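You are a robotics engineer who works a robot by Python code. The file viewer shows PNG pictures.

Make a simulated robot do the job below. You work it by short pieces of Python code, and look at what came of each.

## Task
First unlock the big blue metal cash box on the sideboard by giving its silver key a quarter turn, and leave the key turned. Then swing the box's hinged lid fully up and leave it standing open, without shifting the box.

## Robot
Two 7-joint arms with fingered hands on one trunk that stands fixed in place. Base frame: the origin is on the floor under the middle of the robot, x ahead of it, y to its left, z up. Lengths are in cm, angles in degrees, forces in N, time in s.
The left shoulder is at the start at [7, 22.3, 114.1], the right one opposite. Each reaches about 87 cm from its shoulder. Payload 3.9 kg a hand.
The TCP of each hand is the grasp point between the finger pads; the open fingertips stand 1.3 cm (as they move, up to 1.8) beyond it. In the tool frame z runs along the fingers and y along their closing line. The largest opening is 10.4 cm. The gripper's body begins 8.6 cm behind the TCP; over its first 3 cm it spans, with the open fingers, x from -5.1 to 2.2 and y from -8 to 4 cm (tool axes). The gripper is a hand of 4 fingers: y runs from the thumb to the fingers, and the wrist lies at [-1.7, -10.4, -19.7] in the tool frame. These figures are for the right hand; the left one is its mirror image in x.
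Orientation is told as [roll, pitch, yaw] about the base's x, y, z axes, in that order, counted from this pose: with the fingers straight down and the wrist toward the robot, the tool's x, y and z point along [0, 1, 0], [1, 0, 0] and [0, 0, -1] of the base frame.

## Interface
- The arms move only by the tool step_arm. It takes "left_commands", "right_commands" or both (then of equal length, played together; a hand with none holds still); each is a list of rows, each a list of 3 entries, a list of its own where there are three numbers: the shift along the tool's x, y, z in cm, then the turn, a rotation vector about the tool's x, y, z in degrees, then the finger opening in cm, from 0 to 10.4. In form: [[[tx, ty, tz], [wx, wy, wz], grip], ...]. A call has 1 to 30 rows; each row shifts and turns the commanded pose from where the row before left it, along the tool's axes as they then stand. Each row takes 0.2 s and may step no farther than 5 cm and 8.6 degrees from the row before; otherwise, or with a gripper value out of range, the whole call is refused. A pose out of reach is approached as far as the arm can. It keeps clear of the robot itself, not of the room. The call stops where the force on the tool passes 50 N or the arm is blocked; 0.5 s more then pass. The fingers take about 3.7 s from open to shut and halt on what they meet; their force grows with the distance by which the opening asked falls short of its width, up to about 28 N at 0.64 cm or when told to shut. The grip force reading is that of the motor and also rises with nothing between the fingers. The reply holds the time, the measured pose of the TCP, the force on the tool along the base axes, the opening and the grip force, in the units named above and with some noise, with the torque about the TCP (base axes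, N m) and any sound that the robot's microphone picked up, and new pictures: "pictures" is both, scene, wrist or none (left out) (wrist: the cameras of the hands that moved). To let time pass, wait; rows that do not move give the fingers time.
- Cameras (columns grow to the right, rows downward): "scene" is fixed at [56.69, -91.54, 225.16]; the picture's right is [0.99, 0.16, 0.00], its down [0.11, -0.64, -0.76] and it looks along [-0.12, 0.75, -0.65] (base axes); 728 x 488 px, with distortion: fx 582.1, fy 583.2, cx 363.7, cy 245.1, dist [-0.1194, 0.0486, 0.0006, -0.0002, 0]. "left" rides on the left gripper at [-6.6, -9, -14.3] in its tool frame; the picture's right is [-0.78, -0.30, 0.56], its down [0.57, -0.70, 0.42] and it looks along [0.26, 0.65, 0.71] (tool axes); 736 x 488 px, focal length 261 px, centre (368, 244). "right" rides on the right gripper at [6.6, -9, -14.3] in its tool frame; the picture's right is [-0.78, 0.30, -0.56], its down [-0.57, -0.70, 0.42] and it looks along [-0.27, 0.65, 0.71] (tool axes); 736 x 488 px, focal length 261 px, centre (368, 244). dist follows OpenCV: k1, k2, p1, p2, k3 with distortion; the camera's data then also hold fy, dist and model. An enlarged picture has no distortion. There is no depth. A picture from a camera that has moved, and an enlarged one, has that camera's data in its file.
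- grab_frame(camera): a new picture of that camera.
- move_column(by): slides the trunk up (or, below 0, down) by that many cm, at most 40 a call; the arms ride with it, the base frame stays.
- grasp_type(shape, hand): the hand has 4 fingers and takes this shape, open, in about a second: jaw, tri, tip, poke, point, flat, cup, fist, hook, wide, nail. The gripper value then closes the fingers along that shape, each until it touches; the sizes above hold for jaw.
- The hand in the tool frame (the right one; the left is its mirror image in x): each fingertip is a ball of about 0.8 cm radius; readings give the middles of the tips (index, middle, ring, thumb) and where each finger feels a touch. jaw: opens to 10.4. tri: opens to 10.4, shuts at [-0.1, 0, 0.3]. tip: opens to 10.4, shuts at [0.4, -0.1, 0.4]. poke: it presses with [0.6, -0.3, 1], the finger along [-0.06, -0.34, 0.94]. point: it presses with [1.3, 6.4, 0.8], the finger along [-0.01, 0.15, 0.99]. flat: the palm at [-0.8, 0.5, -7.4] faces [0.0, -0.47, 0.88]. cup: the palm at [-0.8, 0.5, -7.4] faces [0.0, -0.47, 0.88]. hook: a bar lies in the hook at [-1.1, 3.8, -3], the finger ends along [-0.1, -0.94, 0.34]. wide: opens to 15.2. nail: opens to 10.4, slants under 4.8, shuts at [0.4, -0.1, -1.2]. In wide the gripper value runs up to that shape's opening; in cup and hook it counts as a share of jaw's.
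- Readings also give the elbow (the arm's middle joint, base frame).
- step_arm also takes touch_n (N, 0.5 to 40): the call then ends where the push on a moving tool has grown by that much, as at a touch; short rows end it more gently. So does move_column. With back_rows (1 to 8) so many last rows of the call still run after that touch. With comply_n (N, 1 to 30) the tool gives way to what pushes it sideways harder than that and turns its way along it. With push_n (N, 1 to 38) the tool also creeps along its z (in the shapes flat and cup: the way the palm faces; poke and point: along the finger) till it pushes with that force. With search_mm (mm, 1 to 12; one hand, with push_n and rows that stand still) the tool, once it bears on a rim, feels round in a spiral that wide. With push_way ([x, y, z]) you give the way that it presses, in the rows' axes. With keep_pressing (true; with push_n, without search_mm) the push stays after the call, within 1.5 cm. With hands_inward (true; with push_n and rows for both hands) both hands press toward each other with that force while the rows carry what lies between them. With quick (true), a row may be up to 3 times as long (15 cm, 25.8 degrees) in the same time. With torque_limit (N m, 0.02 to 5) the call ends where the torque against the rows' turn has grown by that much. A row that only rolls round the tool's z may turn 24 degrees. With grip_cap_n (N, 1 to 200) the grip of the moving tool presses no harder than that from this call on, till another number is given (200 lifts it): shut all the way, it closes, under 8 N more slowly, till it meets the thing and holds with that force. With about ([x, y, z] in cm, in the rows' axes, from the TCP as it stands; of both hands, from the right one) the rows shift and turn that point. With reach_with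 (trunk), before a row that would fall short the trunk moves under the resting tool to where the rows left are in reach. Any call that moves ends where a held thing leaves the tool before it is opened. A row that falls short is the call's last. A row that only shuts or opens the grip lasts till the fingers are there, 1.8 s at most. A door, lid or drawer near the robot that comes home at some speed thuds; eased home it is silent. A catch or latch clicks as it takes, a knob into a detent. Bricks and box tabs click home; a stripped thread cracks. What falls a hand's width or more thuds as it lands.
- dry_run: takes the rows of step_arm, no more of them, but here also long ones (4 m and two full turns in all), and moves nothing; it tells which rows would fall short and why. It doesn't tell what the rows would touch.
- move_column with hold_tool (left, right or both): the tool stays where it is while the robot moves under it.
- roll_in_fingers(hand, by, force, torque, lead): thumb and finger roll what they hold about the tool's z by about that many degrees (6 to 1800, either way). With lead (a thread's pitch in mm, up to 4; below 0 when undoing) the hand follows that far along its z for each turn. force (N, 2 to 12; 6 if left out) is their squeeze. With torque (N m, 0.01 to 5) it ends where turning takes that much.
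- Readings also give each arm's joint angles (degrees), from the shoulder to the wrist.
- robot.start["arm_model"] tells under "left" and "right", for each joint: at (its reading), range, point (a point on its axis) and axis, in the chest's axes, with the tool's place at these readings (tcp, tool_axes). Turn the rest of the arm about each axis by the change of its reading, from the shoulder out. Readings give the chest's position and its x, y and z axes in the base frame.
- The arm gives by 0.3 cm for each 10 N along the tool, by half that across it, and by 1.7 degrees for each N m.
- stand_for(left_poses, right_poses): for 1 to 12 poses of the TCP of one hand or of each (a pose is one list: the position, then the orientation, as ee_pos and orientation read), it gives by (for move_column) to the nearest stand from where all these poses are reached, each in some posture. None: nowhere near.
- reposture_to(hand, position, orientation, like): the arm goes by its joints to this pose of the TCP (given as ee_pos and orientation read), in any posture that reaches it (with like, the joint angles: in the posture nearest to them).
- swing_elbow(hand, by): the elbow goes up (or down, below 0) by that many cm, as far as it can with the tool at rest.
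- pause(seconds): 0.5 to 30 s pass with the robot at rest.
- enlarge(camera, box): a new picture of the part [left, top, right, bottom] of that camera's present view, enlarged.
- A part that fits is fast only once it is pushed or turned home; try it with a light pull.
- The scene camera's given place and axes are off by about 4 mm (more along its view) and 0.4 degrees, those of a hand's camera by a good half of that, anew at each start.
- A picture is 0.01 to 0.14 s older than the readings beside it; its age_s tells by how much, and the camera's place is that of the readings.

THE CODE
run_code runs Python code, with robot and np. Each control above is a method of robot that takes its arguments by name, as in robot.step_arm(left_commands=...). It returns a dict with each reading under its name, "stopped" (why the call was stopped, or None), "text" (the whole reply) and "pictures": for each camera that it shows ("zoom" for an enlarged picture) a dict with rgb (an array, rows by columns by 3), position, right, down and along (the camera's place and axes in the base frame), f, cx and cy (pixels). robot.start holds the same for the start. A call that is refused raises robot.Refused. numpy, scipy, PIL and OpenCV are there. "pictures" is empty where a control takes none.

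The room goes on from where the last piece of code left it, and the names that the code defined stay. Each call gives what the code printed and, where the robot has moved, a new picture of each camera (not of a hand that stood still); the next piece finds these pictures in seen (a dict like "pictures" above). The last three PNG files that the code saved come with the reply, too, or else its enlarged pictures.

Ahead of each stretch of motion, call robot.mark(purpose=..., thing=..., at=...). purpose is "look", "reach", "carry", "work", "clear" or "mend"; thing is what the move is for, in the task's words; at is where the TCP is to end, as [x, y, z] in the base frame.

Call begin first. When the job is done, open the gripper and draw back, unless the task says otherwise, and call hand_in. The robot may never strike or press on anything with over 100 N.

Request:
begin()

```text
The code runs in /workdir/runs/start0.
clock: 0.0
left_ee_pos: [38.21, 47.19, 120.13]
left_orientation: [0.0, -0.1, 0.0]
left_wrist_force: [0.2, -0.1, 0.3]
left_ft_torque: [0.03, -0.03, 0.01]
left_gripper_width: 10.34
left_gripper_force: 0.1
left_shape: jaw
left_fingertips: [[-1.16, 5.9, 0.29], [1.07, 6.01, 0.41], [3.53, 6.0, 0.01], [0.01, -6.03, 0.13]]
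left_joint angles: [-0.3, 77.5, 56.4, 119.2, 90.2, -110.9, 19.9]
left_elbow: [8.77, 51.18, 110.01]
right_ee_pos: [60.89, 0.97, 124.5]
right_orientation: [0.0, 0.1, 0.1]
right_wrist_force: [-0.4, 0.0, -0.9]
right_ft_torque: [0.01, -0.01, 0.0]
right_gripper_width: 10.35
right_gripper_force: 0.1
right_shape: jaw
right_fingertips: [[1.21, 5.9, 0.31], [-1.18, 5.98, 0.4], [-3.5, 5.97, -0.02], [0.0, -5.96, 0.1]]
right_joint angles: [108.2, 40.2, -56.5, 64.3, -106.7, 95.7, -135.1]
right_elbow: [34.51, -26.95, 129.24]
trunk travel left (down, up): [-59.4, 34.6]
chest position: [0.06, -0.05, 114.08]
chest axes: [[1.0, 0.0, -0.0002], [0.0, 1.0, -0.0002], [0.0002, 0.0002, 1.0]]
at 0 s; pictures: scene, right, left
```

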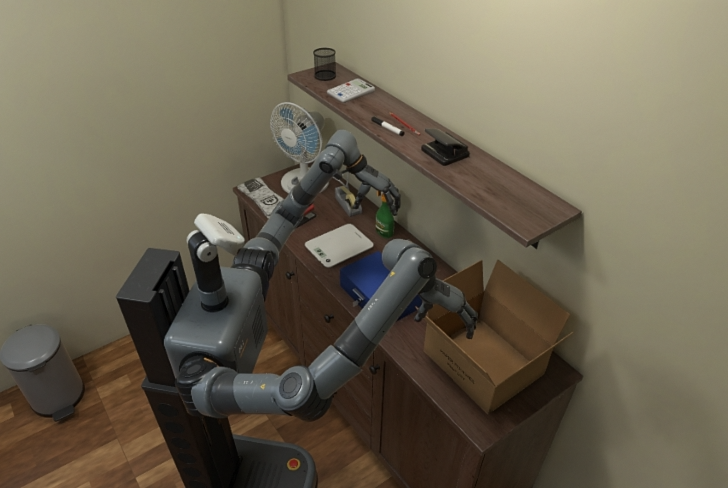

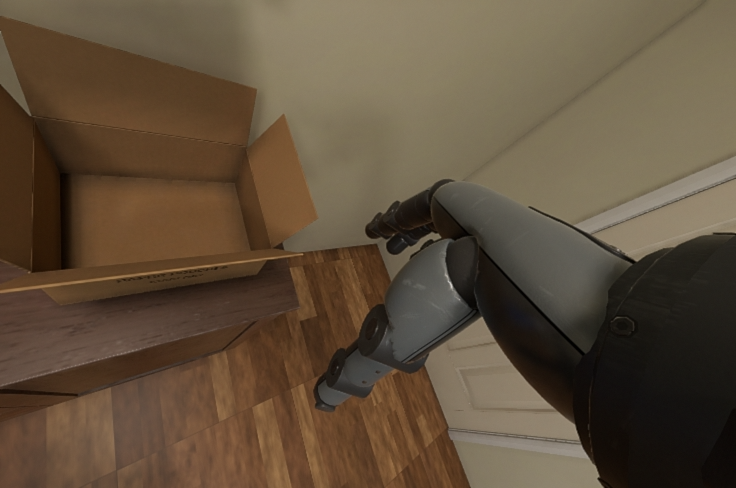

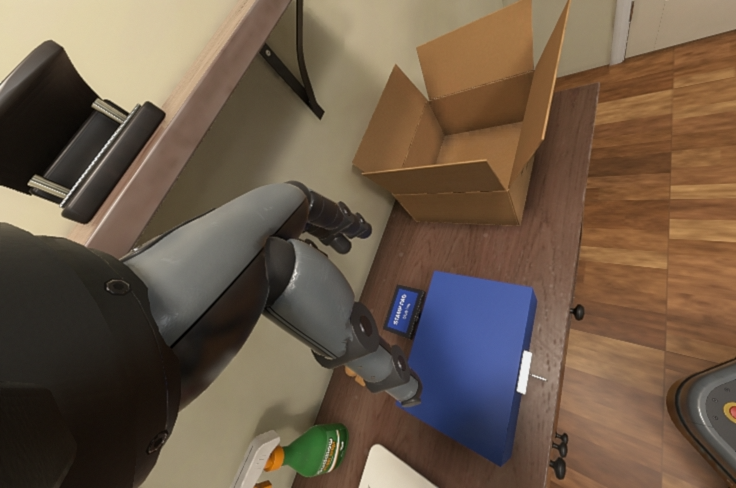

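```python
import json
from PIL import Image
s=robot.start
print(s.keys())
for k,p in s['pictures'].items():
    print(k,{a:(b if a!='rgb' else b.shape) for a,b in p.items()})
print(json.dumps(s['arm_model']))
z1=robot.enlarge(camera='left',box=[380,250,620,488])
z2=robot.enlarge(camera='left',box=[480,330,580,420])
z3=robot.enlarge(camera='scene',box=[310,220,460,340])
```

```text
dict_keys(['stopped', 'text', 'clock', 'left_ee_pos', 'left_orientation', 'left_wrist_force', 'left_ft_torque', 'left_gripper_width', 'left_gripper_force', 'left_shape', 'left_fingertips', 'left_joint angles', 'left_elbow', 'right_ee_pos', 'right_orientation', 'right_wrist_force', 'right_ft_torque', 'right_gripper_width', 'right_gripper_force', 'right_shape', 'right_fingertips', 'right_joint angles', 'right_elbow', 'trunk travel left (down, up)', 'chest position', 'chest axes', 'pictures', 'arm_model'])
scene {'position': array([ 56.69, -91.54, 225.16]), 'right': array([0.9866, 0.1633, 0.    ]), 'down': array([ 0.1062, -0.6416, -0.7596]), 'along': array([-0.124 ,  0.7494, -0.6504]), 'f': 582.1, 'cx': 363.7, 'cy': 245.1, 'fy': 583.2, 'dist': array([-0.1194,  0.0486,  0.0006, -0.0002,  0.    ]), 'model': 'radial', 'age_s': 0.069, 'rgb': (488, 728, 3)}
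right {'position': array([ 51.99,   7.61, 138.87]), 'right': array([ 0.2962, -0.7753,  0.5579]), 'down': array([-0.701 , -0.5732, -0.4244]), 'along': array([ 0.6487, -0.2654, -0.7133]), 'f': 261.0, 'cx': 368.0, 'cy': 244.0, 'age_s': 0.041, 'rgb': (488, 736, 3)}
left {'position': array([ 29.  ,  40.58, 134.5 ]), 'right': array([-0.2962, -0.7756, -0.5573]), 'down': array([-0.7015,  0.5728, -0.4242]), 'along': array([ 0.6481,  0.2653, -0.7138]), 'f': 261.0, 'cx': 368.0, 'cy': 244.0, 'age_s': 0.034, 'rgb': (488, 736, 3)}
{"left": {"at": [-0.25, 77.48, 56.43, 119.17, 90.15, -110.92, 19.87], "range": [[-66.0, 170.0], [-23.0, 147.0], [-147.0, 147.0], [2.0, 144.0], [-164.0, 164.0], [-115.0, 115.0], [-172.0, 172.0]], "point": [[6.98, 15.34, 0.01], [6.97, 22.29, 0.01], [6.95, 30.76, -1.87], [8.57, 51.06, -3.83], [14.68, 50.39, 5.66], [27.62, 48.82, 25.78], [30.93, 48.82, 21.39]], "axis": [[0.0, -0.9553, -0.2957], [1.0, 0.0013, -0.004], [0.0021, -0.9763, 0.2166], [0.8312, -0.1187, -0.5432], [-0.4865, 0.3177, -0.8139], [-0.2714, -0.9404, -0.2048], [-0.602, -0.0002, 0.7985]], "slides": [false, false, false, false, false, false, false], "tcp": [38.07, 47.15, 6.13], "tool_axes": [[-0.0001, 1.0, 0.0002], [1.0, 0.0001, 0.0002], [0.0002, 0.0002, -1.0]]}, "right": {"at": [108.19, 40.2, -56.55, 64.34, -106.69, 95.68, -135.06], "range": [[-66.0, 170.0], [-23.0, 147.0], [-147.0, 147.0], [2.0, 144.0], [-164.0, 164.0], [-115.0, 115.0], [-172.0, 172.0]], "point": [[6.98, -15.37, 0.01], [8.93, -21.53, 2.58], [16.52, -24.03, 5.96], [34.63, -27.14, 14.97], [42.28, -21.43, 21.02], [50.46, -0.78, 30.07], [53.77, -0.78, 25.68]], "axis": [[0.0, -0.9554, 0.2954], [0.3123, -0.2806, -0.9076], [0.8743, -0.2886, 0.3901], [-0.4654, -0.2705, 0.8428], [0.5028, 0.7029, 0.5032], [-0.5641, 0.7079, -0.4251], [0.6019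, 0.0002, -0.7985]], "slides": [false, false, false, false, false, false, false], "tcp": [60.91, 0.9, 10.42], "tool_axes": [[-0.0001, 1.0, 0.0002], [1.0, 0.0001, 0.0002], [0.0002, 0.0002, -1.0]]}}
at 0 s; pictures: 002_zoom.png, 003_zoom.png, 004_zoom.png
```

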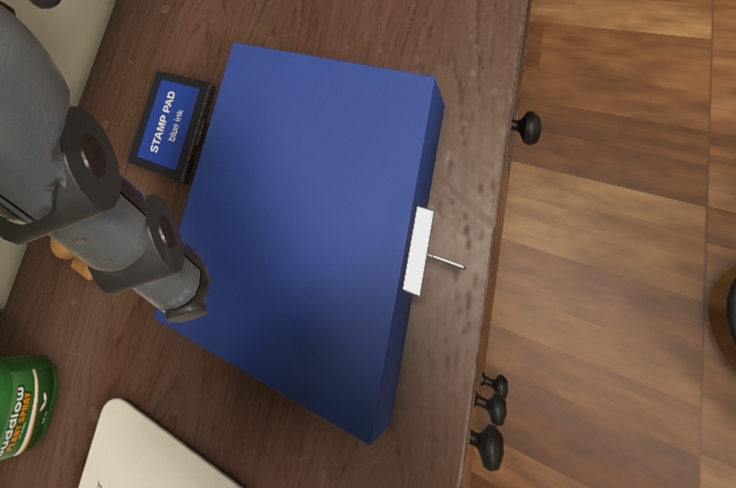

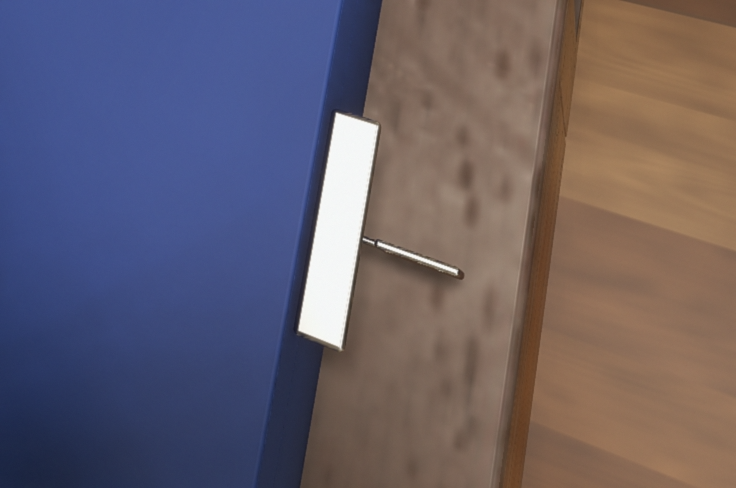

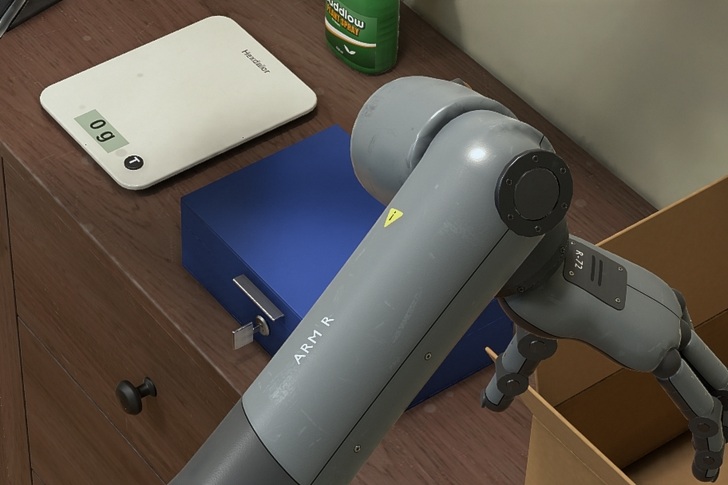

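```python
z4=robot.enlarge(camera='scene',box=[335,275,385,320])
z5=robot.enlarge(camera='scene',box=[220,160,600,488])
for z in (z1,z2,z3,z4,z5):
    p=z['pictures']['zoom']; print({a:(b if a!='rgb' else b.shape) for a,b in p.items()})
```

```text
{'position': array([ 29.  ,  40.58, 134.5 ]), 'right': array([-0.2962, -0.7756, -0.5573]), 'down': array([-0.7015,  0.5728, -0.4242]), 'along': array([ 0.6481,  0.2653, -0.7138]), 'f': 535.2, 'cx': 97.3, 'cy': -12.3, 'age_s': 0.034, 'rgb': (488, 736, 3)}
{'position': array([ 29.  ,  40.58, 134.5 ]), 'right': array([-0.2962, -0.7756, -0.5573]), 'down': array([-0.7015,  0.5728, -0.4242]), 'along': array([ 0.6481,  0.2653, -0.7138]), 'f': 1415.2, 'cx': -510.4, 'cy': -466.3, 'age_s': 0.034, 'rgb': (488, 736, 3)}
{'position': array([ 56.69, -91.54, 225.16]), 'right': array([0.9866, 0.1633, 0.    ]), 'down': array([ 0.1062, -0.6416, -0.7596]), 'along': array([-0.124 ,  0.7494, -0.6504]), 'f': 2345.6, 'cx': 277.2, 'cy': 101.1, 'age_s': 0.069, 'rgb': (485, 728, 3)}
{'position': array([ 56.69, -91.54, 225.16]), 'right': array([0.9866, 0.1633, 0.    ]), 'down': array([ 0.1062, -0.6416, -0.7596]), 'along': array([-0.124 ,  0.7494, -0.6504]), 'f': 6265.5, 'cx': 403.6, 'cy': -321.2, 'age_s': 0.069, 'rgb': (485, 728, 3)}
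{'position': array([ 56.69, -91.54, 225.16]), 'right': array([0.9866, 0.1633, 0.    ]), 'down': array([ 0.1062, -0.6416, -0.7596]), 'along': array([-0.124 ,  0.7494, -0.6504]), 'f': 834.6, 'cx': 293.8, 'cy': 124.5, 'age_s': 0.069, 'rgb': (485, 728, 3)}
at 0 s; pictures: 005_zoom.png, 006_zoom.png
```

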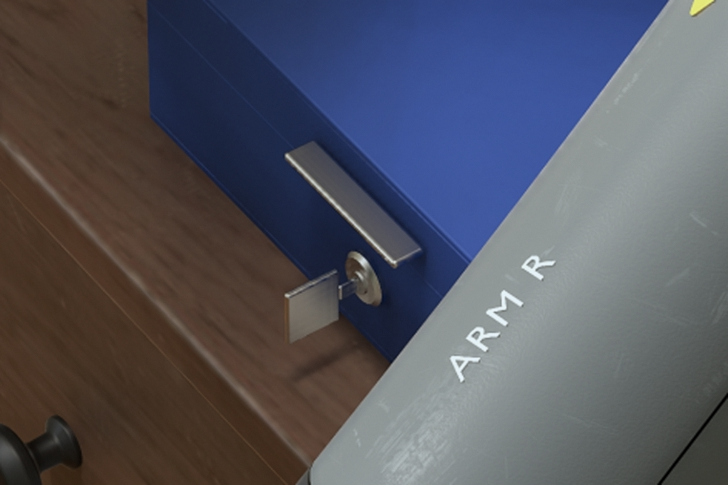

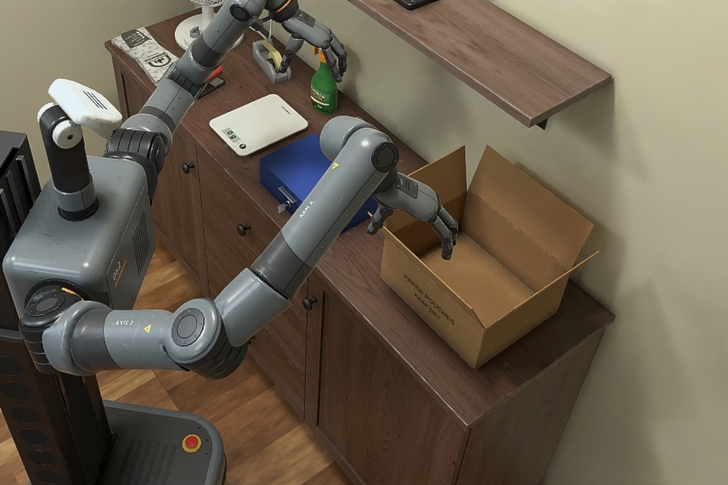

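```python
np.set_printoptions(precision=2,suppress=True,linewidth=150)
def Z(z): return z['pictures']['zoom']
def ray(p,u,v):
    d=p['right']*(u-p['cx'])/p['f']+p['down']*(v-p['cy'])/p.get('fy',p['f'])+p['along']
    return np.array(p['position'],float),d/np.linalg.norm(d)
def tri(*obs):
    A=np.zeros((3,3));b=np.zeros(3);rs=[]
    for p,u,v in obs:
        o,d=ray(p,u,v);M=np.eye(3)-np.outer(d,d);A+=M;b+=M@o;rs.append((o,M))
    x=np.linalg.solve(A,b)
    return x,[round(float(np.linalg.norm(M@(x-o))),2) for o,M in rs]
def onz(p,u,v,z):
    o,d=ray(p,u,v);return o+d*(z-o[2])/d[2]
def proj(p,x):
    d=np.array(x)-p['position'];w=d@p['along']
    return np.array([p['cx']+p['f']*(d@p['right'])/w,p['cy']+p.get('fy',p['f'])*(d@p['down'])/w])
P1,P2,P3,P4,P5=[Z(z) for z in (z1,z2,z3,z4,z5)]
pts={'lip in R':((P2,335,112),(P4,422,250)),'lip out R':((P2,380,122),(P4,394,264)),'lip out L':((P2,343,349),(P4,286,154)),'lip in L':((P2,298,332),(P4,313,141)),
'bow out top':((P2,460,271),(P4,286,294)),'bow in top':((P2,378,243),(P4,336,270)),
'FL top':((P1,370,443),(P3,181,198)),'BL top':((P1,155,318),(P3,335,125))}
R={}
for k,o in pts.items():
    R[k],e=tri(*o);print(k,R[k],e)
```

```text
lip in R [35.73 41.83 86.59] [0.54, 0.54]
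lip out R [35.02 41.01 86.68] [0.56, 0.56]
lip out L [30.89 45.15 86.62] [0.54, 0.54]
lip in L [31.61 45.9  86.59] [0.54, 0.54]
bow out top [31.51 41.66 84.03] [0.56, 0.56]
bow in top [32.84 43.02 83.97] [0.55, 0.55]
FL top [25.03 52.72 87.93] [0.57, 0.57]
BL top [36.64 63.99 88.53] [0.55, 0.55]
at 0 s; pictures: none, as the robot has not moved
```

```python
for k,(u,v) in {'BR':(233,43),'FR':(435,76),'FL':(370,443),'BL':(155,318)}.items():
    print(k,onz(P1,u,v,88.0))
for k,(u,v) in {'inR':(335,112),'outR':(380,122),'outL':(343,349),'inL':(298,332)}.items():
    print(k,onz(P2,u,v,86.6))
print('bow',onz(P2,460,271,84.0),onz(P2,378,243,84.0))
for z in (78,79,80,81): print(z,'FR bottom',onz(P1,445,107,z),'FL bottom',onz(P1,391,430,z))
# scene only
for z in (78,79,80,81): print(z,'scene FL bottom',onz(P4,150,116,z), onz(P3,183,265,z))
print('scene FL top',onz(P3,181,198,88.0))
print('scene bow', onz(P4,286,294,84.0),onz(P4,336,270,84.0))
for z in (81.5,82,82.5): print(z,onz(P4,289,343,z),onz(P4,338,319,z))
L0=s['pictures']['left']
print('edge',[onz(L0,u,v,80) for u,v in [(599,85),(575,290),(549,487)]])
print('wall',[onz(L0,u,v,80) for u,v in [(395,203),(360,300),(320,410)]])
print('stamp',[onz(P1,u,v,81.5) for u,v in [(158,71),(208,83),(180,183),(129,161)]])
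print('scale',[onz(P3,u,v,81.5) for u,v in [(40,97),(135,190),(318,100),(222,15)]])
print('cardboard base',[onz(L0,u,v,80) for u,v in [(415,221),(522,224)]])
```

```text
BR [54.89 47.19 88.  ]
FR [43.15 35.27 88.  ]
FL [25.59 52.81 88.  ]
BL [37.23 64.61 88.  ]
inR [36.24 42.   86.6 ]
outR [35.57 41.18 86.6 ]
outL [31.42 45.3  86.6 ]
inL [32.13 46.06 86.6 ]
bow [32.05 41.8  84.  ] [33.37 43.17 84.  ]
78 FR bottom [43.45 35.23 78.  ] FL bottom [25.12 53.49 78.  ]
79 FR bottom [43.19 35.32 79.  ] FL bottom [25.19 53.26 79.  ]
80 FR bottom [42.94 35.42 80.  ] FL bottom [25.25 53.03 80.  ]
81 FR bottom [42.68 35.51 81.  ] FL bottom [25.32 52.8  81.  ]
78 scene FL bottom [23.94 54.49 78.  ] [24.01 54.48 78.  ]
79 scene FL bottom [24.17 53.5  79.  ] [24.24 53.48 79.  ]
80 scene FL bottom [24.39 52.51 80.  ] [24.46 52.49 80.  ]
81 scene FL bottom [24.61 51.52 81.  ] [24.68 51.5  81.  ]
scene FL top [24.49 52.54 88.  ]
scene bow [30.97 41.51 84.  ] [32.33 42.78 84.  ]
81.5 [30.98 41.8  81.5 ] [32.32 43.07 81.5 ]
82 [31.07 41.33 82.  ] [32.41 42.6  82.  ]
82.5 [31.16 40.87 82.5 ] [32.49 42.13 82.5 ]
edge [array([75.73, -3.66, 80.  ]), array([41.82, 29.56, 80.  ]), array([21.33, 50.08, 80.  ])]
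wall [array([85.27, 47.93, 80.  ]), array([64.05, 69.08, 80.  ]), array([44.86, 88.35, 80.  ])]
stamp [array([60.77, 57.33, 81.5 ]), array([56.06, 52.7 , 81.5 ]), array([48.23, 60.26, 81.5 ]), array([53.18, 64.85, 81.5 ])]
scale [array([ 7.12, 70.92, 81.5 ]), array([18.66, 59.73, 81.5 ]), array([33.07, 74.77, 81.5 ]), array([21.82, 85.95, 81.5 ])]
cardboard base [array([75.07, 45.85, 80.  ]), array([57.44, 27.83, 80.  ])]
at 0 s; pictures: none, as the robot has not moved
```

```python
z6=robot.enlarge(camera='scene',box=[400,265,500,345])
z7=robot.enlarge(camera='scene',box=[320,140,420,225])
S0=s['pictures']['scene']
import cv2
def und(u,v):
    K=np.array([[S0['f'],0,S0['cx']],[0,S0['fy'],S0['cy']],[0,0,1]])
    q=cv2.undistortPoints(np.array([[[u,v]]],float),K,S0['dist'],P=K)[0,0];return q
n=np.array([1,1,0])/2**.5; lf=np.array([-1,1,0])/2**.5; up=np.array([0,0,1.])
def onn(p,u,v,c):
    o,d=ray(p,u,v);return o+d*(c-o@n)/(d@n)
x=onn(S0,*und(581,211),94.5);print('shelf back corner',x)
for uv in [(528,241),(289,75)]:
    y=onz(S0,*und(*uv),x[2]);print(y,y@n,y@lf)
for uv in [(583,376),(484,451),(234,188)]:
    y=onz(S0,*und(*uv),80);print(y,y@n,y@lf)
for uv in [(100,232),(240,5)]:
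    y=onz(L0,*uv,x[2]);print('shelf edge by left cam',y,y@n,y@lf)
```

```text
shelf back corner [ 94.32  39.32 131.95]
[ 79.29  24.15 131.95] 73.14578526048741 -38.991371454220655
[ -5.34 109.22 131.95] 73.45812149320221 81.00341253130945
[106.05  25.55  80.  ] 93.05594796695237 -56.92511500596058
[75.87 -4.64 80.  ] 50.373229154513105 -56.929503892344634
[-33.07 104.21  80.  ] 50.30512654987013 97.07342551098345
shelf edge by left cam [ 49.57  62.22 131.95] 79.04932377016262 8.94002049357114
shelf edge by left cam [ 99.37  46.52 131.95] 103.15464217262674 -37.368705416437585
at 0 s; pictures: 007_zoom.png, 008_zoom.png
```

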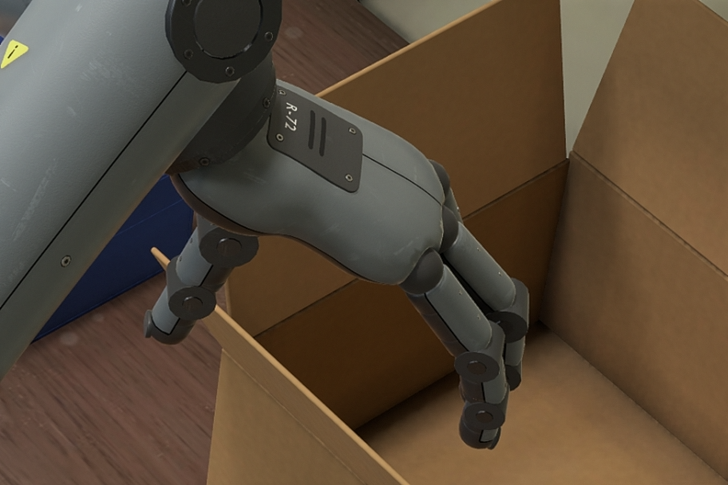

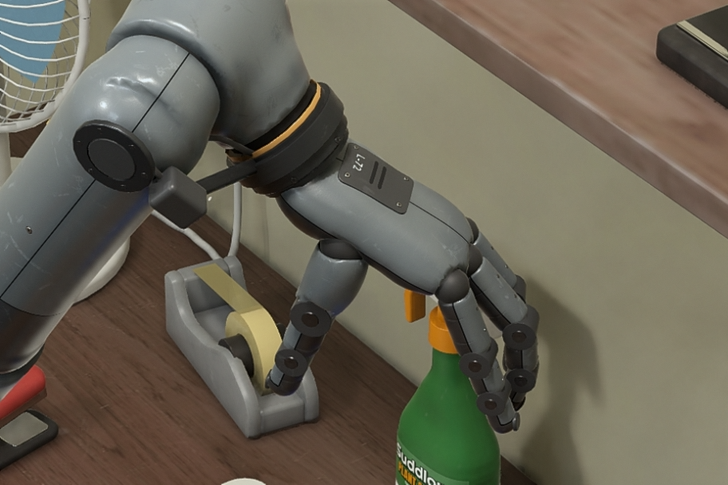

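```python
from scipy.spatial.transform import Rotation as Rot, Slerp
from scipy.optimize import least_squares
R0=np.array([[0,1,0],[1,0,0],[0,0,-1.]]).T
def o2R(o): return Rot.from_euler('xyz',o,degrees=True).as_matrix()@R0
def R2o(Rm): return Rot.from_matrix(Rm@R0.T).as_euler('xyz',degrees=True)
def rv(a,deg): return Rot.from_rotvec(np.array(a,float)/np.linalg.norm(a)*np.radians(deg)).as_matrix()
AM=s['arm_model']
def fk(q,h='left',ch=np.array([0.06,-0.05,114.08])):
    m=AM[h];Rm=np.eye(3);t=np.zeros(3);P=[]
    for i in range(7):
        p=np.array(m['point'][i]);P.append(Rm@p+t+ch)
        Ri=rv(m['axis'][i],q[i]-m['at'][i]);t=t+Rm@(p-Ri@p);Rm=Rm@Ri
    return Rm@np.array(m['tcp'])+t+ch,Rm@np.array(m['tool_axes']).T,np.array(P)
def ik(pos,Rm,q0,h='left',dz=0,w=0.003):
    rg=np.array(AM[h]['range']);ch=np.array([0.06,-0.05,114.08+dz])
    q0=np.clip(q0,rg[:,0]+.1,rg[:,1]-.1)
    def f(q):
        p,Rr,_=fk(q,h,ch);return np.r_[p-pos,Rot.from_matrix(Rr@Rm.T).as_rotvec()*30,(q-q0)*w]
    r=least_squares(f,q0,bounds=(rg[:,0],rg[:,1]));return r.x,np.linalg.norm(r.fun[:6]),fk(r.x,h,ch)[2]
def mkR(y,z): y=np.array(y,float);z=np.array(z,float);return np.c_[np.cross(y,z),y,z]
K=np.array([32.3,42.2,82.9])
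rng=np.random.default_rng(0);rg=np.array(AM['left']['range'])
for name,y in [('left',lf),('up',up),('right',-lf),('down',-up)]:
    Rm=mkR(y,n);print(name,R2o(Rm))
    for dz in (0,15):
        sols=[]
        for i in range(14):
            q,e,P=ik(K,Rm,rng.uniform(rg[:,0],rg[:,1]),dz=dz)
            if e<.1: sols.append((q,P[3]))
        sols.sort(key=lambda a:(a[0][5]>0,a[0][2]))
        for q,el in sols: print('  dz',dz,q.round(0),'elbow',el.round(0))
```

```text
left [-90.   0. 135.]
  dz 0 [ -22.   38.  -35.  108.  -62. -115. -155.] elbow [-2. 38. 91.]
  dz 0 [ -22.   38.  -35.  108.  -62. -115. -155.] elbow [-2. 38. 91.]
  dz 0 [ -37.  -12.   -2.  106. -106.  -71. -160.] elbow [-7. 15. 89.]
  dz 0 [-25.  38. -26. 128. 112. 115.   3.] elbow [-3. 38. 92.]
  dz 15 [  -7.   34.  -55.   75.  -43. -115. -128.] elbow [  5.  36. 104.]
  dz 15 [  52.   33. -127.   75. -137.  115.   87.] elbow [ 30.  33. 113.]
  dz 15 [  52.   33. -127.   75. -137.  115.   87.] elbow [ 30.  33. 113.]
  dz 15 [-23.  11. -17.  94.  96.  93.  21.] elbow [ -2.  26. 102.]
solution.py:74: UserWarning: Gimbal lock detected. Setting third angle to zero since it is not possible to uniquely determine all angles.
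up [ 45. -90.   0.]
  dz 0 [ -20.   58.  -48.   93.  -90. -115.  138.] elbow [ 0. 45. 98.]
  dz 0 [ -20.   58.  -48.   93.  -90. -115.  138.] elbow [ 0. 45. 98.]
  dz 0 [ -26.   52.  -38.   93.  -97. -108.  138.] elbow [-3. 43. 97.]
  dz 0 [ -38.   32.  -15.   94. -117.  -90.  144.] elbow [-9. 36. 94.]
  dz 0 [ -41.   19.   -4.   95. -130.  -80.  150.] elbow [-11.  30.  92.]
  dz 0 [-22.  59. -49. 116.  80. 115. -65.] elbow [-0. 46. 98.]
  dz 15 [ -10.   32.  -49.   48.  -91. -115.  160.] elbow [  4.  35. 103.]
  dz 15 [ -10.   32.  -49.   48.  -91. -115.  160.] elbow [  4.  35. 103.]
  dz 15 [ -10.   32.  -49.   48.  -91. -115.  160.] elbow [  4.  35. 103.]
  dz 15 [ -10.   32.  -49.   48.  -91. -115.  160.] elbow [  4.  35. 103.]
  dz 15 [ -10.   32.  -49.   48.  -91. -115.  160.] elbow [  4.  35. 103.]
  dz 15 [ -15.   26.  -32.   48. -107. -108.  161.] elbow [  2.  33. 103.]
  dz 15 [  -9.  -21.   64.   64.  160.  -88. -166.] elbow [  4.  14. 101.]
  dz 15 [  29.  -21.  132.   71.  118. -105. -144.] elbow [ 18.  13. 104.]
  dz 15 [  36.  -15.  147.   71.  108. -111. -141.] elbow [ 21.  15. 104.]
  dz 15 [-12.  34. -50.  72.  79. 114. -44.] elbow [  3.  36. 104.]
  dz 15 [ 25. -21. 115.  49. -58. 104.  13.] elbow [ 17.  14. 103.]
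right [ 90.   0. -45.]
  dz 0 [  54.   90. -147.  118.  -71. -103.   72.] elbow [ 16.  50. 115.]
  dz 0 [  36.   95. -125.  119.  -76.  -96.   69.] elbow [ 12.  51. 115.]
  dz 0 [ -3.  97. -82. 119. -80. -88.  67.] elbow [  7.  51. 115.]
  dz 0 [ -59.   69.  -11.  117. -102.  -57.   68.] elbow [ -9.  47. 110.]
  dz 0 [ -63.   25.   15.  125. -164.  -23.  110.] elbow [-19.  31. 102.]
  dz 0 [-62.  13.  19. 131. 164. -20. 137.] elbow [-19.  26.  99.]
  dz 0 [-61.   3.  20. 135. 138. -22. 158.] elbow [-18.  21.  98.]
  dz 0 [ -60.   76.  -14.  138.   92.   62. -135.] elbow [ -7.  48. 112.]
  dz 0 [ -63.   18.   -3.  133.   28.   20. -101.] elbow [-19.  27. 100.]
  dz 0 [-59.   0.   3. 124. -21.  24. -60.] elbow [-17.  19.  96.]
  dz 0 [-52. -17.  16. 119. -54.  37. -34.] elbow [-12.  12.  94.]
  dz 0 [ 170.  122.  108.  132.  100.   87. -130.] elbow [  7.  50. 116.]
  dz 15 [  26.   66. -123.   87.  -64. -103.   77.] elbow [ 16.  47. 117.]
  dz 15 [  1.  70. -86.  86. -82. -88.  73.] elbow [  8.  48. 116.]
  dz 15 [ -1.  69. -84.  86. -83. -87.  73.] elbow [  7.  48. 116.]
  dz 15 [ -23.   63.  -50.   85. -101.  -72.   74.] elbow [ -1.  47. 115.]
  dz 15 [ -23.   63.  -50.   85. -101.  -72.   74.] elbow [ -1.  47. 115.]
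  dz 15 [-46.   8.  15.  98. 164. -38. 124.] elbow [-13.  25. 108.]
  dz 15 [-46.   8.  15.  98. 164. -38. 124.] elbow [-13.  25. 108.]
  dz 15 [  10.   71.  -95.  108.  103.   93. -126.] elbow [ 11.  49. 117.]
  dz 15 [-44.  -1.   5.  93. -13.  40. -73.] elbow [-11.  20. 106.]
  dz 15 [  41.  -23.  145.   86. -118.  104.  -46.] elbow [ 22.  11. 106.]
down [135.  90.   0.]
  dz 0 [  69.   95. -147.  143.  -19.  -86.  -26.] elbow [ 15.  50. 119.]
  dz 0 [  59.   97. -137.  143.  -20.  -86.  -29.] elbow [ 14.  50. 118.]
  dz 0 [  50.   98. -128.  144.  -20.  -86.  -30.] elbow [ 13.  51. 118.]
  dz 0 [ 22.  99. -96. 144. -20. -85. -35.] elbow [ 10.  51. 116.]
  dz 0 [170. 123. 115. 136. -25. -81. -40.] elbow [  7.  50. 116.]
  dz 15 [  59.   62. -147.  116.   -6.  -87.   -3.] elbow [ 26.  44. 123.]
  dz 15 [  6.  73. -85. 113. -27. -81. -34.] elbow [  9.  49. 118.]
  dz 15 [-46.  -5.   9. 120. 155.  31.  42.] elbow [-12.  18. 107.]
at 0 s; pictures: none, as the robot has not moved
```

```python
def nl(x): x=np.array(x);return np.array([x@n,x@lf,x[2]])
def W(a,b,c): return a*n+b*lf+c*up
c=onz(P4,150,116,80)@n
print('face',c)
for k,uv,off in [('bottom R',(390,362),0),('seam',(155,10),0),('seam2',(440,294),0),('top',(207,0),0),('top2',(470,262),0),('lock c',(365,278),0),('lip inL',(313,141),0),('lip inR',(422,250),0)]:
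    print(k,nl(onn(P4,*uv,c-off)))
def onl(p,u,v,c):
    o,d=ray(p,u,v);return o+d*(c-o@lf)/(d@lf)
lc=(nl(onn(P4,313,141,c))[1]+nl(onn(P4,422,250,c))[1])/2
for uv in [(288,296),(337,271),(290,343),(338,319),(341,293)]: print('bow',nl(onl(P4,*uv,lc-.12)))
zl=nl(onn(P4,313,141,c))[2]
print('lip out',nl(onz(P4,286,154,zl)),nl(onz(P4,394,264,zl)))
print('edge',nl(onz(P4,10,148,80)),nl(onz(P4,298,456,80)))
def lidpose(a,pitch,l=6.9,r=17.5):
    H=W(72.1,l,86.2)
    return H+rv(-lf,-a)@(-r*n+.25*up), rv(-lf,-pitch)@mkR(up,n)
print(lidpose(90,90))
def track(poses,q,dz):
    out=[]
    mid=rg.mean(1)
    for p,Rm in poses:
        q,e,P=ik(p,Rm,q+0.03*(mid-q),dz=dz);out.append((q,e,P[3]))
    return out
Rk=mkR(-lf,n)
for dz in (0,8,14):
    Rk8=Rk@rv([1,0,0],8)
    poses=[(K,rv(n,-a)@Rk8) for a in range(0,91,15)]+[lidpose(a,min(a+6-a*.2,86)) for a in range(0,106,7)]
    o=track(poses,np.array([-20,70,-50,100,-95,-75,70.]),dz)
    print('dz',dz)
    for q,e,el in o: print('  ',q.round(0),round(e,2),el.round(0))
```

```text
face 54.37486357980429
bottom R [54.37  6.27 80.02]
seam [54.37 19.35 85.23]
seam2 [54.37  3.61 85.36]
top [54.37 16.26 88.06]
top2 [54.37  2.08 88.06]
lock c [54.37  7.62 82.69]
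lip inL [54.37 10.41 86.49]
lip inR [54.37  4.56 86.5 ]
bow [51.27  7.37 83.97]
bow [53.13  7.37 83.96]
bow [51.31  7.37 81.83]
bow [53.15  7.37 81.79]
bow [53.27  7.37 82.89]
lip out [53.36 10.43 86.49] [53.33  4.59 86.49]
edge [49.82 21.32 80.  ] [49.74  4.71 80.  ]
(array([ 46.28,  56.04, 103.7 ]), array([[-0.71,  0.71,  0.  ],
       [ 0.71,  0.71,  0.  ],
       [ 0.  ,  0.  , -1.  ]]))
dz 0
   [-32.  88. -47. 120. -79. -82.  59.] 0.0 [  1.  51. 112.]
   [-31.  83. -47. 116. -84. -86.  73.] 0.0 [  1.  50. 110.]
   [-30.  78. -46. 112. -87. -91.  86.] 0.0 [ -0.  50. 107.]
   [-29.  73. -46. 108. -89. -96.  99.] 0.0 [ -1.  49. 105.]
   [ -28.   68.  -45.  105.  -90. -101.  111.] 0.0 [ -1.  48. 103.]
   [ -27.   63.  -44.  102.  -89. -105.  124.] 0.0 [ -2.  47. 101.]
   [ -26.   58.  -43.  101.  -88. -108.  136.] 0.0 [-2. 45. 99.]
   [ -27.   63.  -39.  105.  -86. -107.  134.] 0.0 [ -2.  47. 101.]
   [ -31.   68.  -36.  114.  -81. -105.  132.] 0.0 [ -2.  48. 104.]
   [ -37.   74.  -31.  123.  -74. -102.  130.] 0.0 [ -2.  49. 107.]
   [-44.  79. -23. 130. -66. -99. 130.] 0.0 [ -2.  50. 110.]
   [-55.  81.  -9. 136. -59. -94. 128.] 0.0 [ -4.  50. 113.]
   [-63.  76.   5. 140. -53. -84. 123.] 0.0 [ -7.  48. 113.]
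   [-65.  70.  15. 144. -44. -75. 115.] 0.0 [ -9.  47. 113.]
   [-66.  71.  23. 144. -31. -70. 110.] 0.92 [ -9.  47. 114.]
   [-66.  72.  32. 144. -16. -68. 104.] 1.11 [ -8.  48. 114.]
   [-66.  73.  41. 144.   0. -67.  96.] 0.33 [ -7.  48. 115.]
   [-61.  74.  45. 141.  15. -67.  88.] 0.0 [ -6.  49. 115.]
   [-56.  77.  47. 136.  27. -69.  81.] 0.0 [ -4.  50. 115.]
   [-51.  81.  48. 130.  39. -70.  75.] 0.0 [ -2.  50. 115.]
   [-47.  86.  46. 123.  49. -71.  70.] 0.0 [  1.  51. 116.]
   [-42.  91.  43. 115.  58. -71.  65.] 0.0 [  3.  51. 117.]
   [-39.  95.  39. 109.  62. -68.  64.] 0.0 [  5.  51. 118.]
dz 8
   [-27.  72. -50. 103. -87. -77.  61.] 0.0 [ -1.  49. 112.]
   [-26.  68. -50.  99. -91. -83.  77.] 0.0 [ -1.  48. 111.]
   [-25.  64. -50.  94. -94. -89.  91.] 0.0 [ -1.  47. 109.]
   [-23.  60. -49.  90. -95. -94. 104.] 0.0 [ -1.  46. 107.]
   [ -22.   55.  -49.   86.  -95. -100.  118.] 0.0 [ -1.  44. 105.]
   [ -21.   51.  -47.   83.  -93. -104.  131.] 0.0 [ -1.  43. 103.]
   [ -21.   47.  -46.   81.  -91. -107.  145.] 0.0 [ -1.  42. 102.]
   [ -21.   51.  -43.   87.  -90. -106.  142.] 0.0 [ -1.  43. 104.]
   [ -25.   57.  -41.   97.  -86. -103.  138.] 0.0 [ -2.  45. 106.]
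   [ -29.   62.  -39.  107.  -80. -100.  135.] 0.0 [ -3.  46. 109.]
   [-34.  67. -34. 115. -74. -96. 133.] 0.0 [ -3.  47. 111.]
   [-38.  72. -28. 122. -67. -93. 131.] 0.0 [ -3.  49. 114.]
   [-45.  76. -19. 128. -58. -88. 129.] 0.0 [ -4.  49. 117.]
   [-53.  77.  -7. 133. -50. -82. 126.] 0.0 [ -5.  49. 119.]
   [-57.  74.   4. 136. -41. -74. 119.] 0.0 [ -6.  48. 120.]
   [-58.  71.  12. 138. -30. -68. 110.] 0.0 [ -7.  48. 119.]
   [-56.  70.  18. 138. -16. -65. 102.] 0.0 [ -7.  48. 119.]
   [-53.  71.  24. 137.  -2. -64.  94.] 0.0 [ -6.  49. 119.]
   [-49.  74.  27. 133.  12. -65.  86.] 0.0 [ -4.  49. 119.]
   [-44.  77.  29. 129.  24. -65.  80.] 0.0 [ -2.  50. 119.]
   [-39.  80.  28. 123.  36. -66.  74.] 0.0 [  0.  51. 120.]
   [-32.  85.  25. 115.  46. -66.  69.] 0.0 [  3.  51. 121.]
   [-26.  88.  19. 110.  50. -64.  67.] 0.0 [  5.  51. 122.]
dz 14
   [-22.  62. -53.  90. -91. -76.  66.] 0.0 [ -0.  46. 113.]
   [-21.  59. -53.  84. -95. -82.  81.] 0.0 [ -0.  45. 112.]
   [-19.  55. -53.  79. -97. -89.  96.] 0.0 [ -0.  44. 110.]
   [-18.  50. -52.  74. -97. -95. 111.] 0.0 [  0.  43. 109.]
   [ -17.   46.  -51.   69.  -96. -101.  125.] 0.0 [  0.  41. 107.]
   [ -16.   42.  -50.   66.  -94. -105.  139.] 0.0 [  1.  40. 106.]
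   [ -16.   38.  -47.   63.  -91. -108.  153.] 0.0 [  1.  38. 104.]
   [ -16.   43.  -46.   70.  -91. -107.  150.] 0.0 [  1.  40. 106.]
   [ -20.   49.  -45.   83.  -87. -103.  145.] 0.0 [ -1.  42. 108.]
   [-24.  54. -43.  93. -83. -99. 141.] 0.0 [ -2.  44. 111.]
   [-28.  59. -40. 103. -78. -95. 137.] 0.0 [ -3.  46. 113.]
   [-32.  64. -36. 111. -71. -91. 134.] 0.0 [ -3.  47. 116.]
   [-36.  69. -30. 118. -64. -87. 132.] 0.0 [ -3.  48. 119.]
   [-40.  73. -23. 123. -55. -83. 130.] 0.0 [ -3.  49. 121.]
   [-46.  76. -13. 127. -46. -77. 126.] 0.0 [ -4.  49. 124.]
   [-50.  75.  -3. 130. -36. -70. 120.] 0.0 [ -4.  49. 124.]
   [-51.  74.   5. 131. -25. -65. 113.] 0.0 [ -5.  49. 125.]
   [-50.  75.  11. 130. -12. -62. 104.] 0.0 [ -4.  49. 125.]
   [-47.  76.  15. 128.   1. -60.  97.] 0.0 [ -3.  50. 125.]
   [-44.  79.  17. 125.  15. -59.  90.] 0.0 [ -1.  50. 125.]
   [-39.  82.  17. 120.  27. -59.  83.] 0.0 [  1.  51. 126.]
   [-32.  86.  13. 113.  40. -58.  77.] 0.0 [  3.  51. 127.]
   [-23.  88.   7. 108.  44. -57.  74.] 0.0 [  5.  51. 127.]
at 0 s; pictures: none, as the robot has not moved
```

```python
def rows_from(p0,Rm0,poses,grips):
    rows=[];p=np.array(p0,float);Rm=Rm0
    if np.isscalar(grips): grips=[grips]*len(poses)
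    for (p1,R1),g in zip(poses,grips):
        rows.append([[float(v) for v in Rm.T@(p1-p)],[float(v) for v in Rot.from_matrix(Rm.T@R1).as_rotvec(degrees=True)],float(g)]);p,Rm=np.array(p1),R1
    return rows
def bez(P,t):
    P=[np.array(p,float) for p in P]
    while len(P)>1: P=[a*(1-t)+b*t for a,b in zip(P[:-1],P[1:])]
    return P[0]
def ease(N,k=.5):
    t=np.arange(1,N+1)/N;return (1-k)*t+k*(3*t*t-2*t**3)
def curve(P,Ra,Rb,N,k=.5):
    sl=Slerp([0,1],Rot.from_matrix([Ra,Rb]))
    return [(bez(P,t),sl(min(t,1)).as_matrix()) for t in ease(N,k)]
p0=np.array(s['left_ee_pos']);Rs=o2R(s['left_orientation'])
Rk6=Rk@rv([1,0,0],6)
print(nl(p0),Rk6[:,2],(rv(n,-90)@Rk6)[:,2])
path=curve([p0,W(57,9,105),W(46,8,97),W(45,7.3,85)],Rs,Rk6,18)
q0=np.array(s['left_joint angles'])
for dz in (0,9):
    print(dz)
    for (q,e,el),(p,Rm) in zip(track([(p0,Rs)]+path,q0,dz),[(p0,Rs)]+path):
        print(q.round(0),round(e,2),el.round(0),'tcp',nl(p).round(1),'wrist',(p+Rm@[1.7,-10.4,-19.7]).round(0))
print(robot.dry_run(left_commands=rows_from(p0,Rs,path,4))['text'])
```

```text
[ 60.39   6.35 120.13] [0.63 0.78 0.  ] [ 0.7  0.7 -0.1]
0
[   1.   77.   56.  119.   90. -111.   20.] 0.0 [  9.  51. 110.] tcp [ 60.4   6.3 120.1] wrist [ 28.  49. 140.]
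[  -1.   74.   56.  123.   87. -111.   18.] 0.0 [  9.  51. 108.] tcp [ 60.    6.6 118.7] wrist [ 27.  48. 138.]
[  -2.   69.   57.  129.   83. -111.   15.] 0.0 [  8.  50. 106.] tcp [ 59.5   6.9 116.9] wrist [ 26.  47. 136.]
[  -5.   64.   58.  135.   79. -110.   11.] 0.0 [  7.  49. 104.] tcp [ 58.9   7.2 115. ] wrist [ 25.  46. 134.]
[  -8.   59.   58.  141.   73. -108.    7.] 0.0 [  6.  48. 101.] tcp [ 58.    7.4 112.8] wrist [ 24.  44. 131.]
[-62.  67.  85. 144.  85. -71.   8.] 1.34 [ -9.  47. 115.] tcp [ 57.    7.7 110.6] wrist [ 22.  42. 128.]
[-66.  67.  84. 144.  82. -66.   3.] 4.24 [-10.  47. 116.] tcp [ 55.8   7.8 108.3] wrist [ 20.  40. 125.]
[-66.  66.  79. 144.  78. -62.  -2.] 7.2 [-10.  47. 115.] tcp [ 54.5   8.  106. ] wrist [ 19.  38. 122.]
[-66.  64.  71. 144.  71. -56.  -7.] 10.08 [-11.  46. 114.] tcp [ 53.2   8.1 103.7] wrist [ 17.  36. 118.]
[-66.  51.  25. 144. -20. -29.  30.] 11.41 [-15.  42. 109.] tcp [ 51.8   8.1 101.4] wrist [ 15.  35. 115.]
[-66.  38.  15. 144. -43. -23.  31.] 9.88 [-18.  36. 106.] tcp [50.5  8.1 99.2] wrist [ 13.  33. 111.]
[-66.  24.   8. 144. -58. -17.  25.] 7.99 [-20.  30. 103.] tcp [49.2  8.  97. ] wrist [ 12.  31. 108.]
[-66.  11.   3. 144. -65. -11.  16.] 6.15 [-20.  23. 101.] tcp [48.1  7.9 94.9] wrist [ 10.  30. 104.]
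[-66.   3.  -0. 144. -65.  -7.   3.] 5.04 [-19.  19. 100.] tcp [47.1  7.8 92.9] wrist [  9.  29. 100.]
[-66. -23.  14. 142. -87.  27.  17.] 3.69 [-14.   8.  99.] tcp [46.3  7.7 91. ] wrist [ 8. 29. 97.]
[-66. -23.   9. 137. -71.  28.  -8.] 4.17 [-14.   8.  99.] tcp [45.8  7.6 89.2] wrist [ 7. 28. 94.]
[-66. -23.   6. 132. -58.  30. -28.] 4.09 [-14.   8.  99.] tcp [45.4  7.5 87.6] wrist [ 7. 28. 91.]
[-66. -23.   5. 128. -50.  34. -40.] 3.64 [-14.   8.  99.] tcp [45.1  7.4 86.1] wrist [ 6. 28. 89.]
[-66. -23.   4. 125. -45.  37. -49.] 3.04 [-14.   8.  99.] tcp [45.   7.3 85. ] wrist [ 6. 28. 87.]
9
[  -9.   63.   54.  130.   81. -106.   16.] 0.0 [  6.  49. 112.] tcp [ 60.4   6.3 120.1] wrist [ 28.  49. 140.]
[ -10.   60.   54.  133.   77. -105.   13.] 0.0 [  5.  48. 111.] tcp [ 60.    6.6 118.7] wrist [ 27.  48. 138.]
[ -13.   56.   54.  137.   73. -103.   10.] 0.0 [  4.  48. 109.] tcp [ 59.5   6.9 116.9] wrist [ 26.  47. 136.]
[ -17.   51.   53.  142.   68. -100.    6.] 0.0 [  2.  46. 107.] tcp [ 58.9   7.2 115. ] wrist [ 25.  46. 134.]
[-66.  66.  73. 144.  77. -61.  11.] 1.19 [-10.  47. 124.] tcp [ 58.    7.4 112.8] wrist [ 24.  44. 131.]
[-66.  65.  67. 144.  71. -57.   7.] 3.46 [-10.  47. 123.] tcp [ 57.    7.7 110.6] wrist [ 22.  42. 128.]
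[-66.  64.  60. 144.  62. -52.   5.] 5.7 [-10.  46. 123.] tcp [ 55.8   7.8 108.3] wrist [ 20.  40. 125.]
[-66.  63.  42. 144.  34. -42.  14.] 7.45 [-11.  46. 122.] tcp [ 54.5   8.  106. ] wrist [ 19.  38. 122.]
[-66.  54.  21. 144. -12. -34.  30.] 7.04 [-14.  43. 119.] tcp [ 53.2   8.1 103.7] wrist [ 17.  36. 118.]
[-66.  44.  11. 144. -32. -31.  30.] 5.58 [-17.  39. 116.] tcp [ 51.8   8.1 101.4] wrist [ 15.  35. 115.]
[-66.  32.   4. 144. -45. -26.  22.] 3.78 [-19.  33. 113.] tcp [50.5  8.1 99.2] wrist [ 13.  33. 111.]
[-66.  14.  -2. 144. -46. -18.   2.] 2.34 [-20.  25. 110.] tcp [49.2  8.  97. ] wrist [ 12.  31. 108.]
[-66.  -3.  -6. 144. -28. -10. -37.] 2.44 [-18.  16. 108.] tcp [48.1  7.9 94.9] wrist [ 10.  30. 104.]
[-66. -23.   7. 133. -75.  22.   2.] 1.87 [-14.   8. 108.] tcp [47.1  7.8 92.9] wrist [  9.  29. 100.]
[-66. -23.   3. 128. -57.  25. -24.] 2.07 [-14.   8. 108.] tcp [46.3  7.7 91. ] wrist [ 8. 29. 97.]
[-66. -23.   2. 123. -45.  29. -42.] 1.67 [-14.   8. 108.] tcp [45.8  7.6 89.2] wrist [ 7. 28. 94.]
[-66. -23.   1. 119. -39.  34. -53.] 0.87 [-14.   8. 108.] tcp [45.4  7.5 87.6] wrist [ 7. 28. 91.]
[-66. -23.   1. 116. -36.  38. -59.] 0.0 [-14.   8. 107.] tcp [45.1  7.4 86.1] wrist [ 6. 28. 89.]
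[-63. -23.   2. 112. -35.  42. -63.] 0.0 [-13.   8. 107.] tcp [45.   7.3 85. ] wrist [ 6. 28. 87.]
left hand would fall short: row 5, 6, 7, 8, 9, 10, 11, 12, 13, 14, 15, 16, 17, 18 (row 5: joint 4 at its end (1 is at the shoulder); short by 1.5 cm and 3.0 degrees; another posture of the arm reaches the last pose; with reach_with the robot looks for a place from which the rows are in reach)
left fingertips at the last pose, as now bent (base frame): [[31.2, 33.5, 83.9], [31.4, 33.5, 86.2], [31.1, 33.2, 88.6], [21.9, 40.8, 85.1]]
at 0 s; pictures: scene
```

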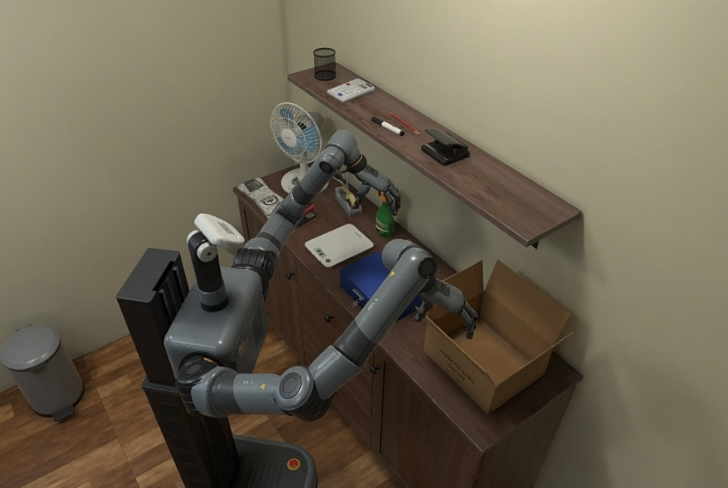

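```python
dz=10;ch=np.array([0.06,-0.05,114.08+dz])
qa,e,_=ik(p0,Rs,q0,dz=dz)
pre=W(45.5,7.3,84.0)
qb,e2,Pb=ik(pre,Rk6,np.array([-27,70,-50,103,-87,-77,61.]),dz=dz);print(qa,qb,e2,Pb[3])
HP=np.array([[0,4,1],[0,-4,1],[4,4,0],[4,6,-5],[-2,6,-5],[-6.6,-9,-14.3]])
N=14
def unpack(x):
    t=np.linspace(0,1,N+1)[:,None];a=x.reshape(2,7)
    return qa+(qb-qa)*t+a[0]*np.sin(np.pi*t)+a[1]*np.sin(2*np.pi*t)
def cost(x):
    Q=unpack(x);F=[fk(q,'left',ch) for q in Q];r=[]
    for i in range(N):
        r+=list((Q[i+1]-Q[i])*0.08)+list((F[i+1][0]-F[i][0])*.6)+list(Rot.from_matrix(F[i+1][1]@F[i][1].T).as_rotvec(degrees=True)*.15)
    for q,(p,Rm,P) in zip(Q,F):
        r+=[max(0,q[3]-136)*2,max(0,-45-q[0])*2,max(0,abs(q[5]+80)-28)*2]
        for h in HP:
            a=nl(p+Rm@h);r.append(max(0,min(a[0]-48,94-a[2]))*3);r.append(max(0,a[0]-68)*2)
    return np.array(r)
r=least_squares(cost,np.zeros(14),max_nfev=40)
for q in unpack(r.x):
    p,Rm,P=fk(q,'left',ch);print(q.round(0),'tcp',nl(p).round(1),'z',nl(Rm[:,2]),'y',nl(Rm[:,1]),'el',P[3].round(0))
```

```text
[ -10.1    62.06   54.16  130.47   79.88 -104.34   15.4 ] [-30.55  67.18 -54.26 104.47 -93.88 -81.84  58.45] 0.00021173168583921243 [ -2.89  47.29 112.78]
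[ -10.   62.   54.  130.   80. -104.   15.] tcp [ 60.4   6.3 120.1] z [ 0. -0. -1.] y [ 0.71 -0.71  0.  ] el [  5.  49. 113.]
[  -8.   65.   45.  131.   76. -103.   16.] tcp [ 60.7   3.3 117.8] z [ 0.   0.1 -1. ] y [ 0.68 -0.73 -0.07] el [  6.  49. 114.]
[  -7.   68.   35.  131.   71. -101.   17.] tcp [ 61.    1.3 115. ] z [ 0.02  0.2  -0.98] y [ 0.66 -0.74 -0.14] el [  7.  50. 115.]
[  -5.   69.   26.  132.   63. -101.   17.] tcp [ 61.4   0.4 111.9] z [ 0.06  0.31 -0.95] y [ 0.66 -0.73 -0.2 ] el [  8.  50. 115.]
[  -4.   67.   17.  133.   51. -101.   16.] tcp [ 61.9   0.4 109. ] z [ 0.12  0.42 -0.9 ] y [ 0.68 -0.7  -0.23] el [  8.  49. 114.]
[  -4.   64.    8.  135.   36. -103.   15.] tcp [ 62.2   0.7 106.7] z [ 0.21  0.51 -0.83] y [ 0.71 -0.66 -0.23] el [  9.  48. 111.]
[  -4.   59.   -0.  136.   17. -105.   13.] tcp [ 62.    1.1 105.2] z [ 0.3   0.59 -0.75] y [ 0.76 -0.62 -0.19] el [  8.  47. 109.]
[  -5.   53.   -8.  136.   -2. -107.   13.] tcp [ 60.8   1.5 104.7] z [ 0.38  0.66 -0.65] y [ 0.81 -0.57 -0.1 ] el [  8.  45. 106.]
[  -6.   48.  -16.  136.  -23. -108.   13.] tcp [ 59.    1.9 104.7] z [ 0.44  0.71 -0.55] y [ 0.85 -0.52  0.02] el [  7.  43. 104.]
[  -9.   45.  -23.  134.  -42. -108.   15.] tcp [ 56.7   2.2 104.8] z [ 0.5   0.75 -0.43] y [ 0.86 -0.48  0.16] el [  6.  42. 103.]
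[ -12.   44.  -30.  131.  -58. -106.   20.] tcp [ 54.6   2.  104.4] z [ 0.58  0.77 -0.29] y [ 0.81 -0.51  0.29] el [  4.  41. 102.]
[ -16.   46.  -36.  126.  -71. -102.   27.] tcp [ 52.6   1.3 102.6] z [ 0.69  0.72 -0.12] y [ 0.7  -0.61  0.37] el [  2.  42. 103.]
[-20.  51. -42. 120. -81. -97.  36.] tcp [50.8  0.8 98.6] z [0.82 0.58 0.02] y [ 0.53 -0.77  0.35] el [ -0.  43. 105.]
[-25.  59. -48. 112. -88. -90.  47.] tcp [48.6  2.1 92. ] z [0.93 0.35 0.08] y [ 0.33 -0.92  0.21] el [ -2.  45. 109.]
[-31.  67. -54. 104. -94. -82.  58.] tcp [45.5  7.3 84. ] z [ 0.99  0.1  -0.  ] y [ 0.1  -0.99 -0.  ] el [ -3.  47. 113.]
at 0 s; pictures: none, as the robot has not moved
```

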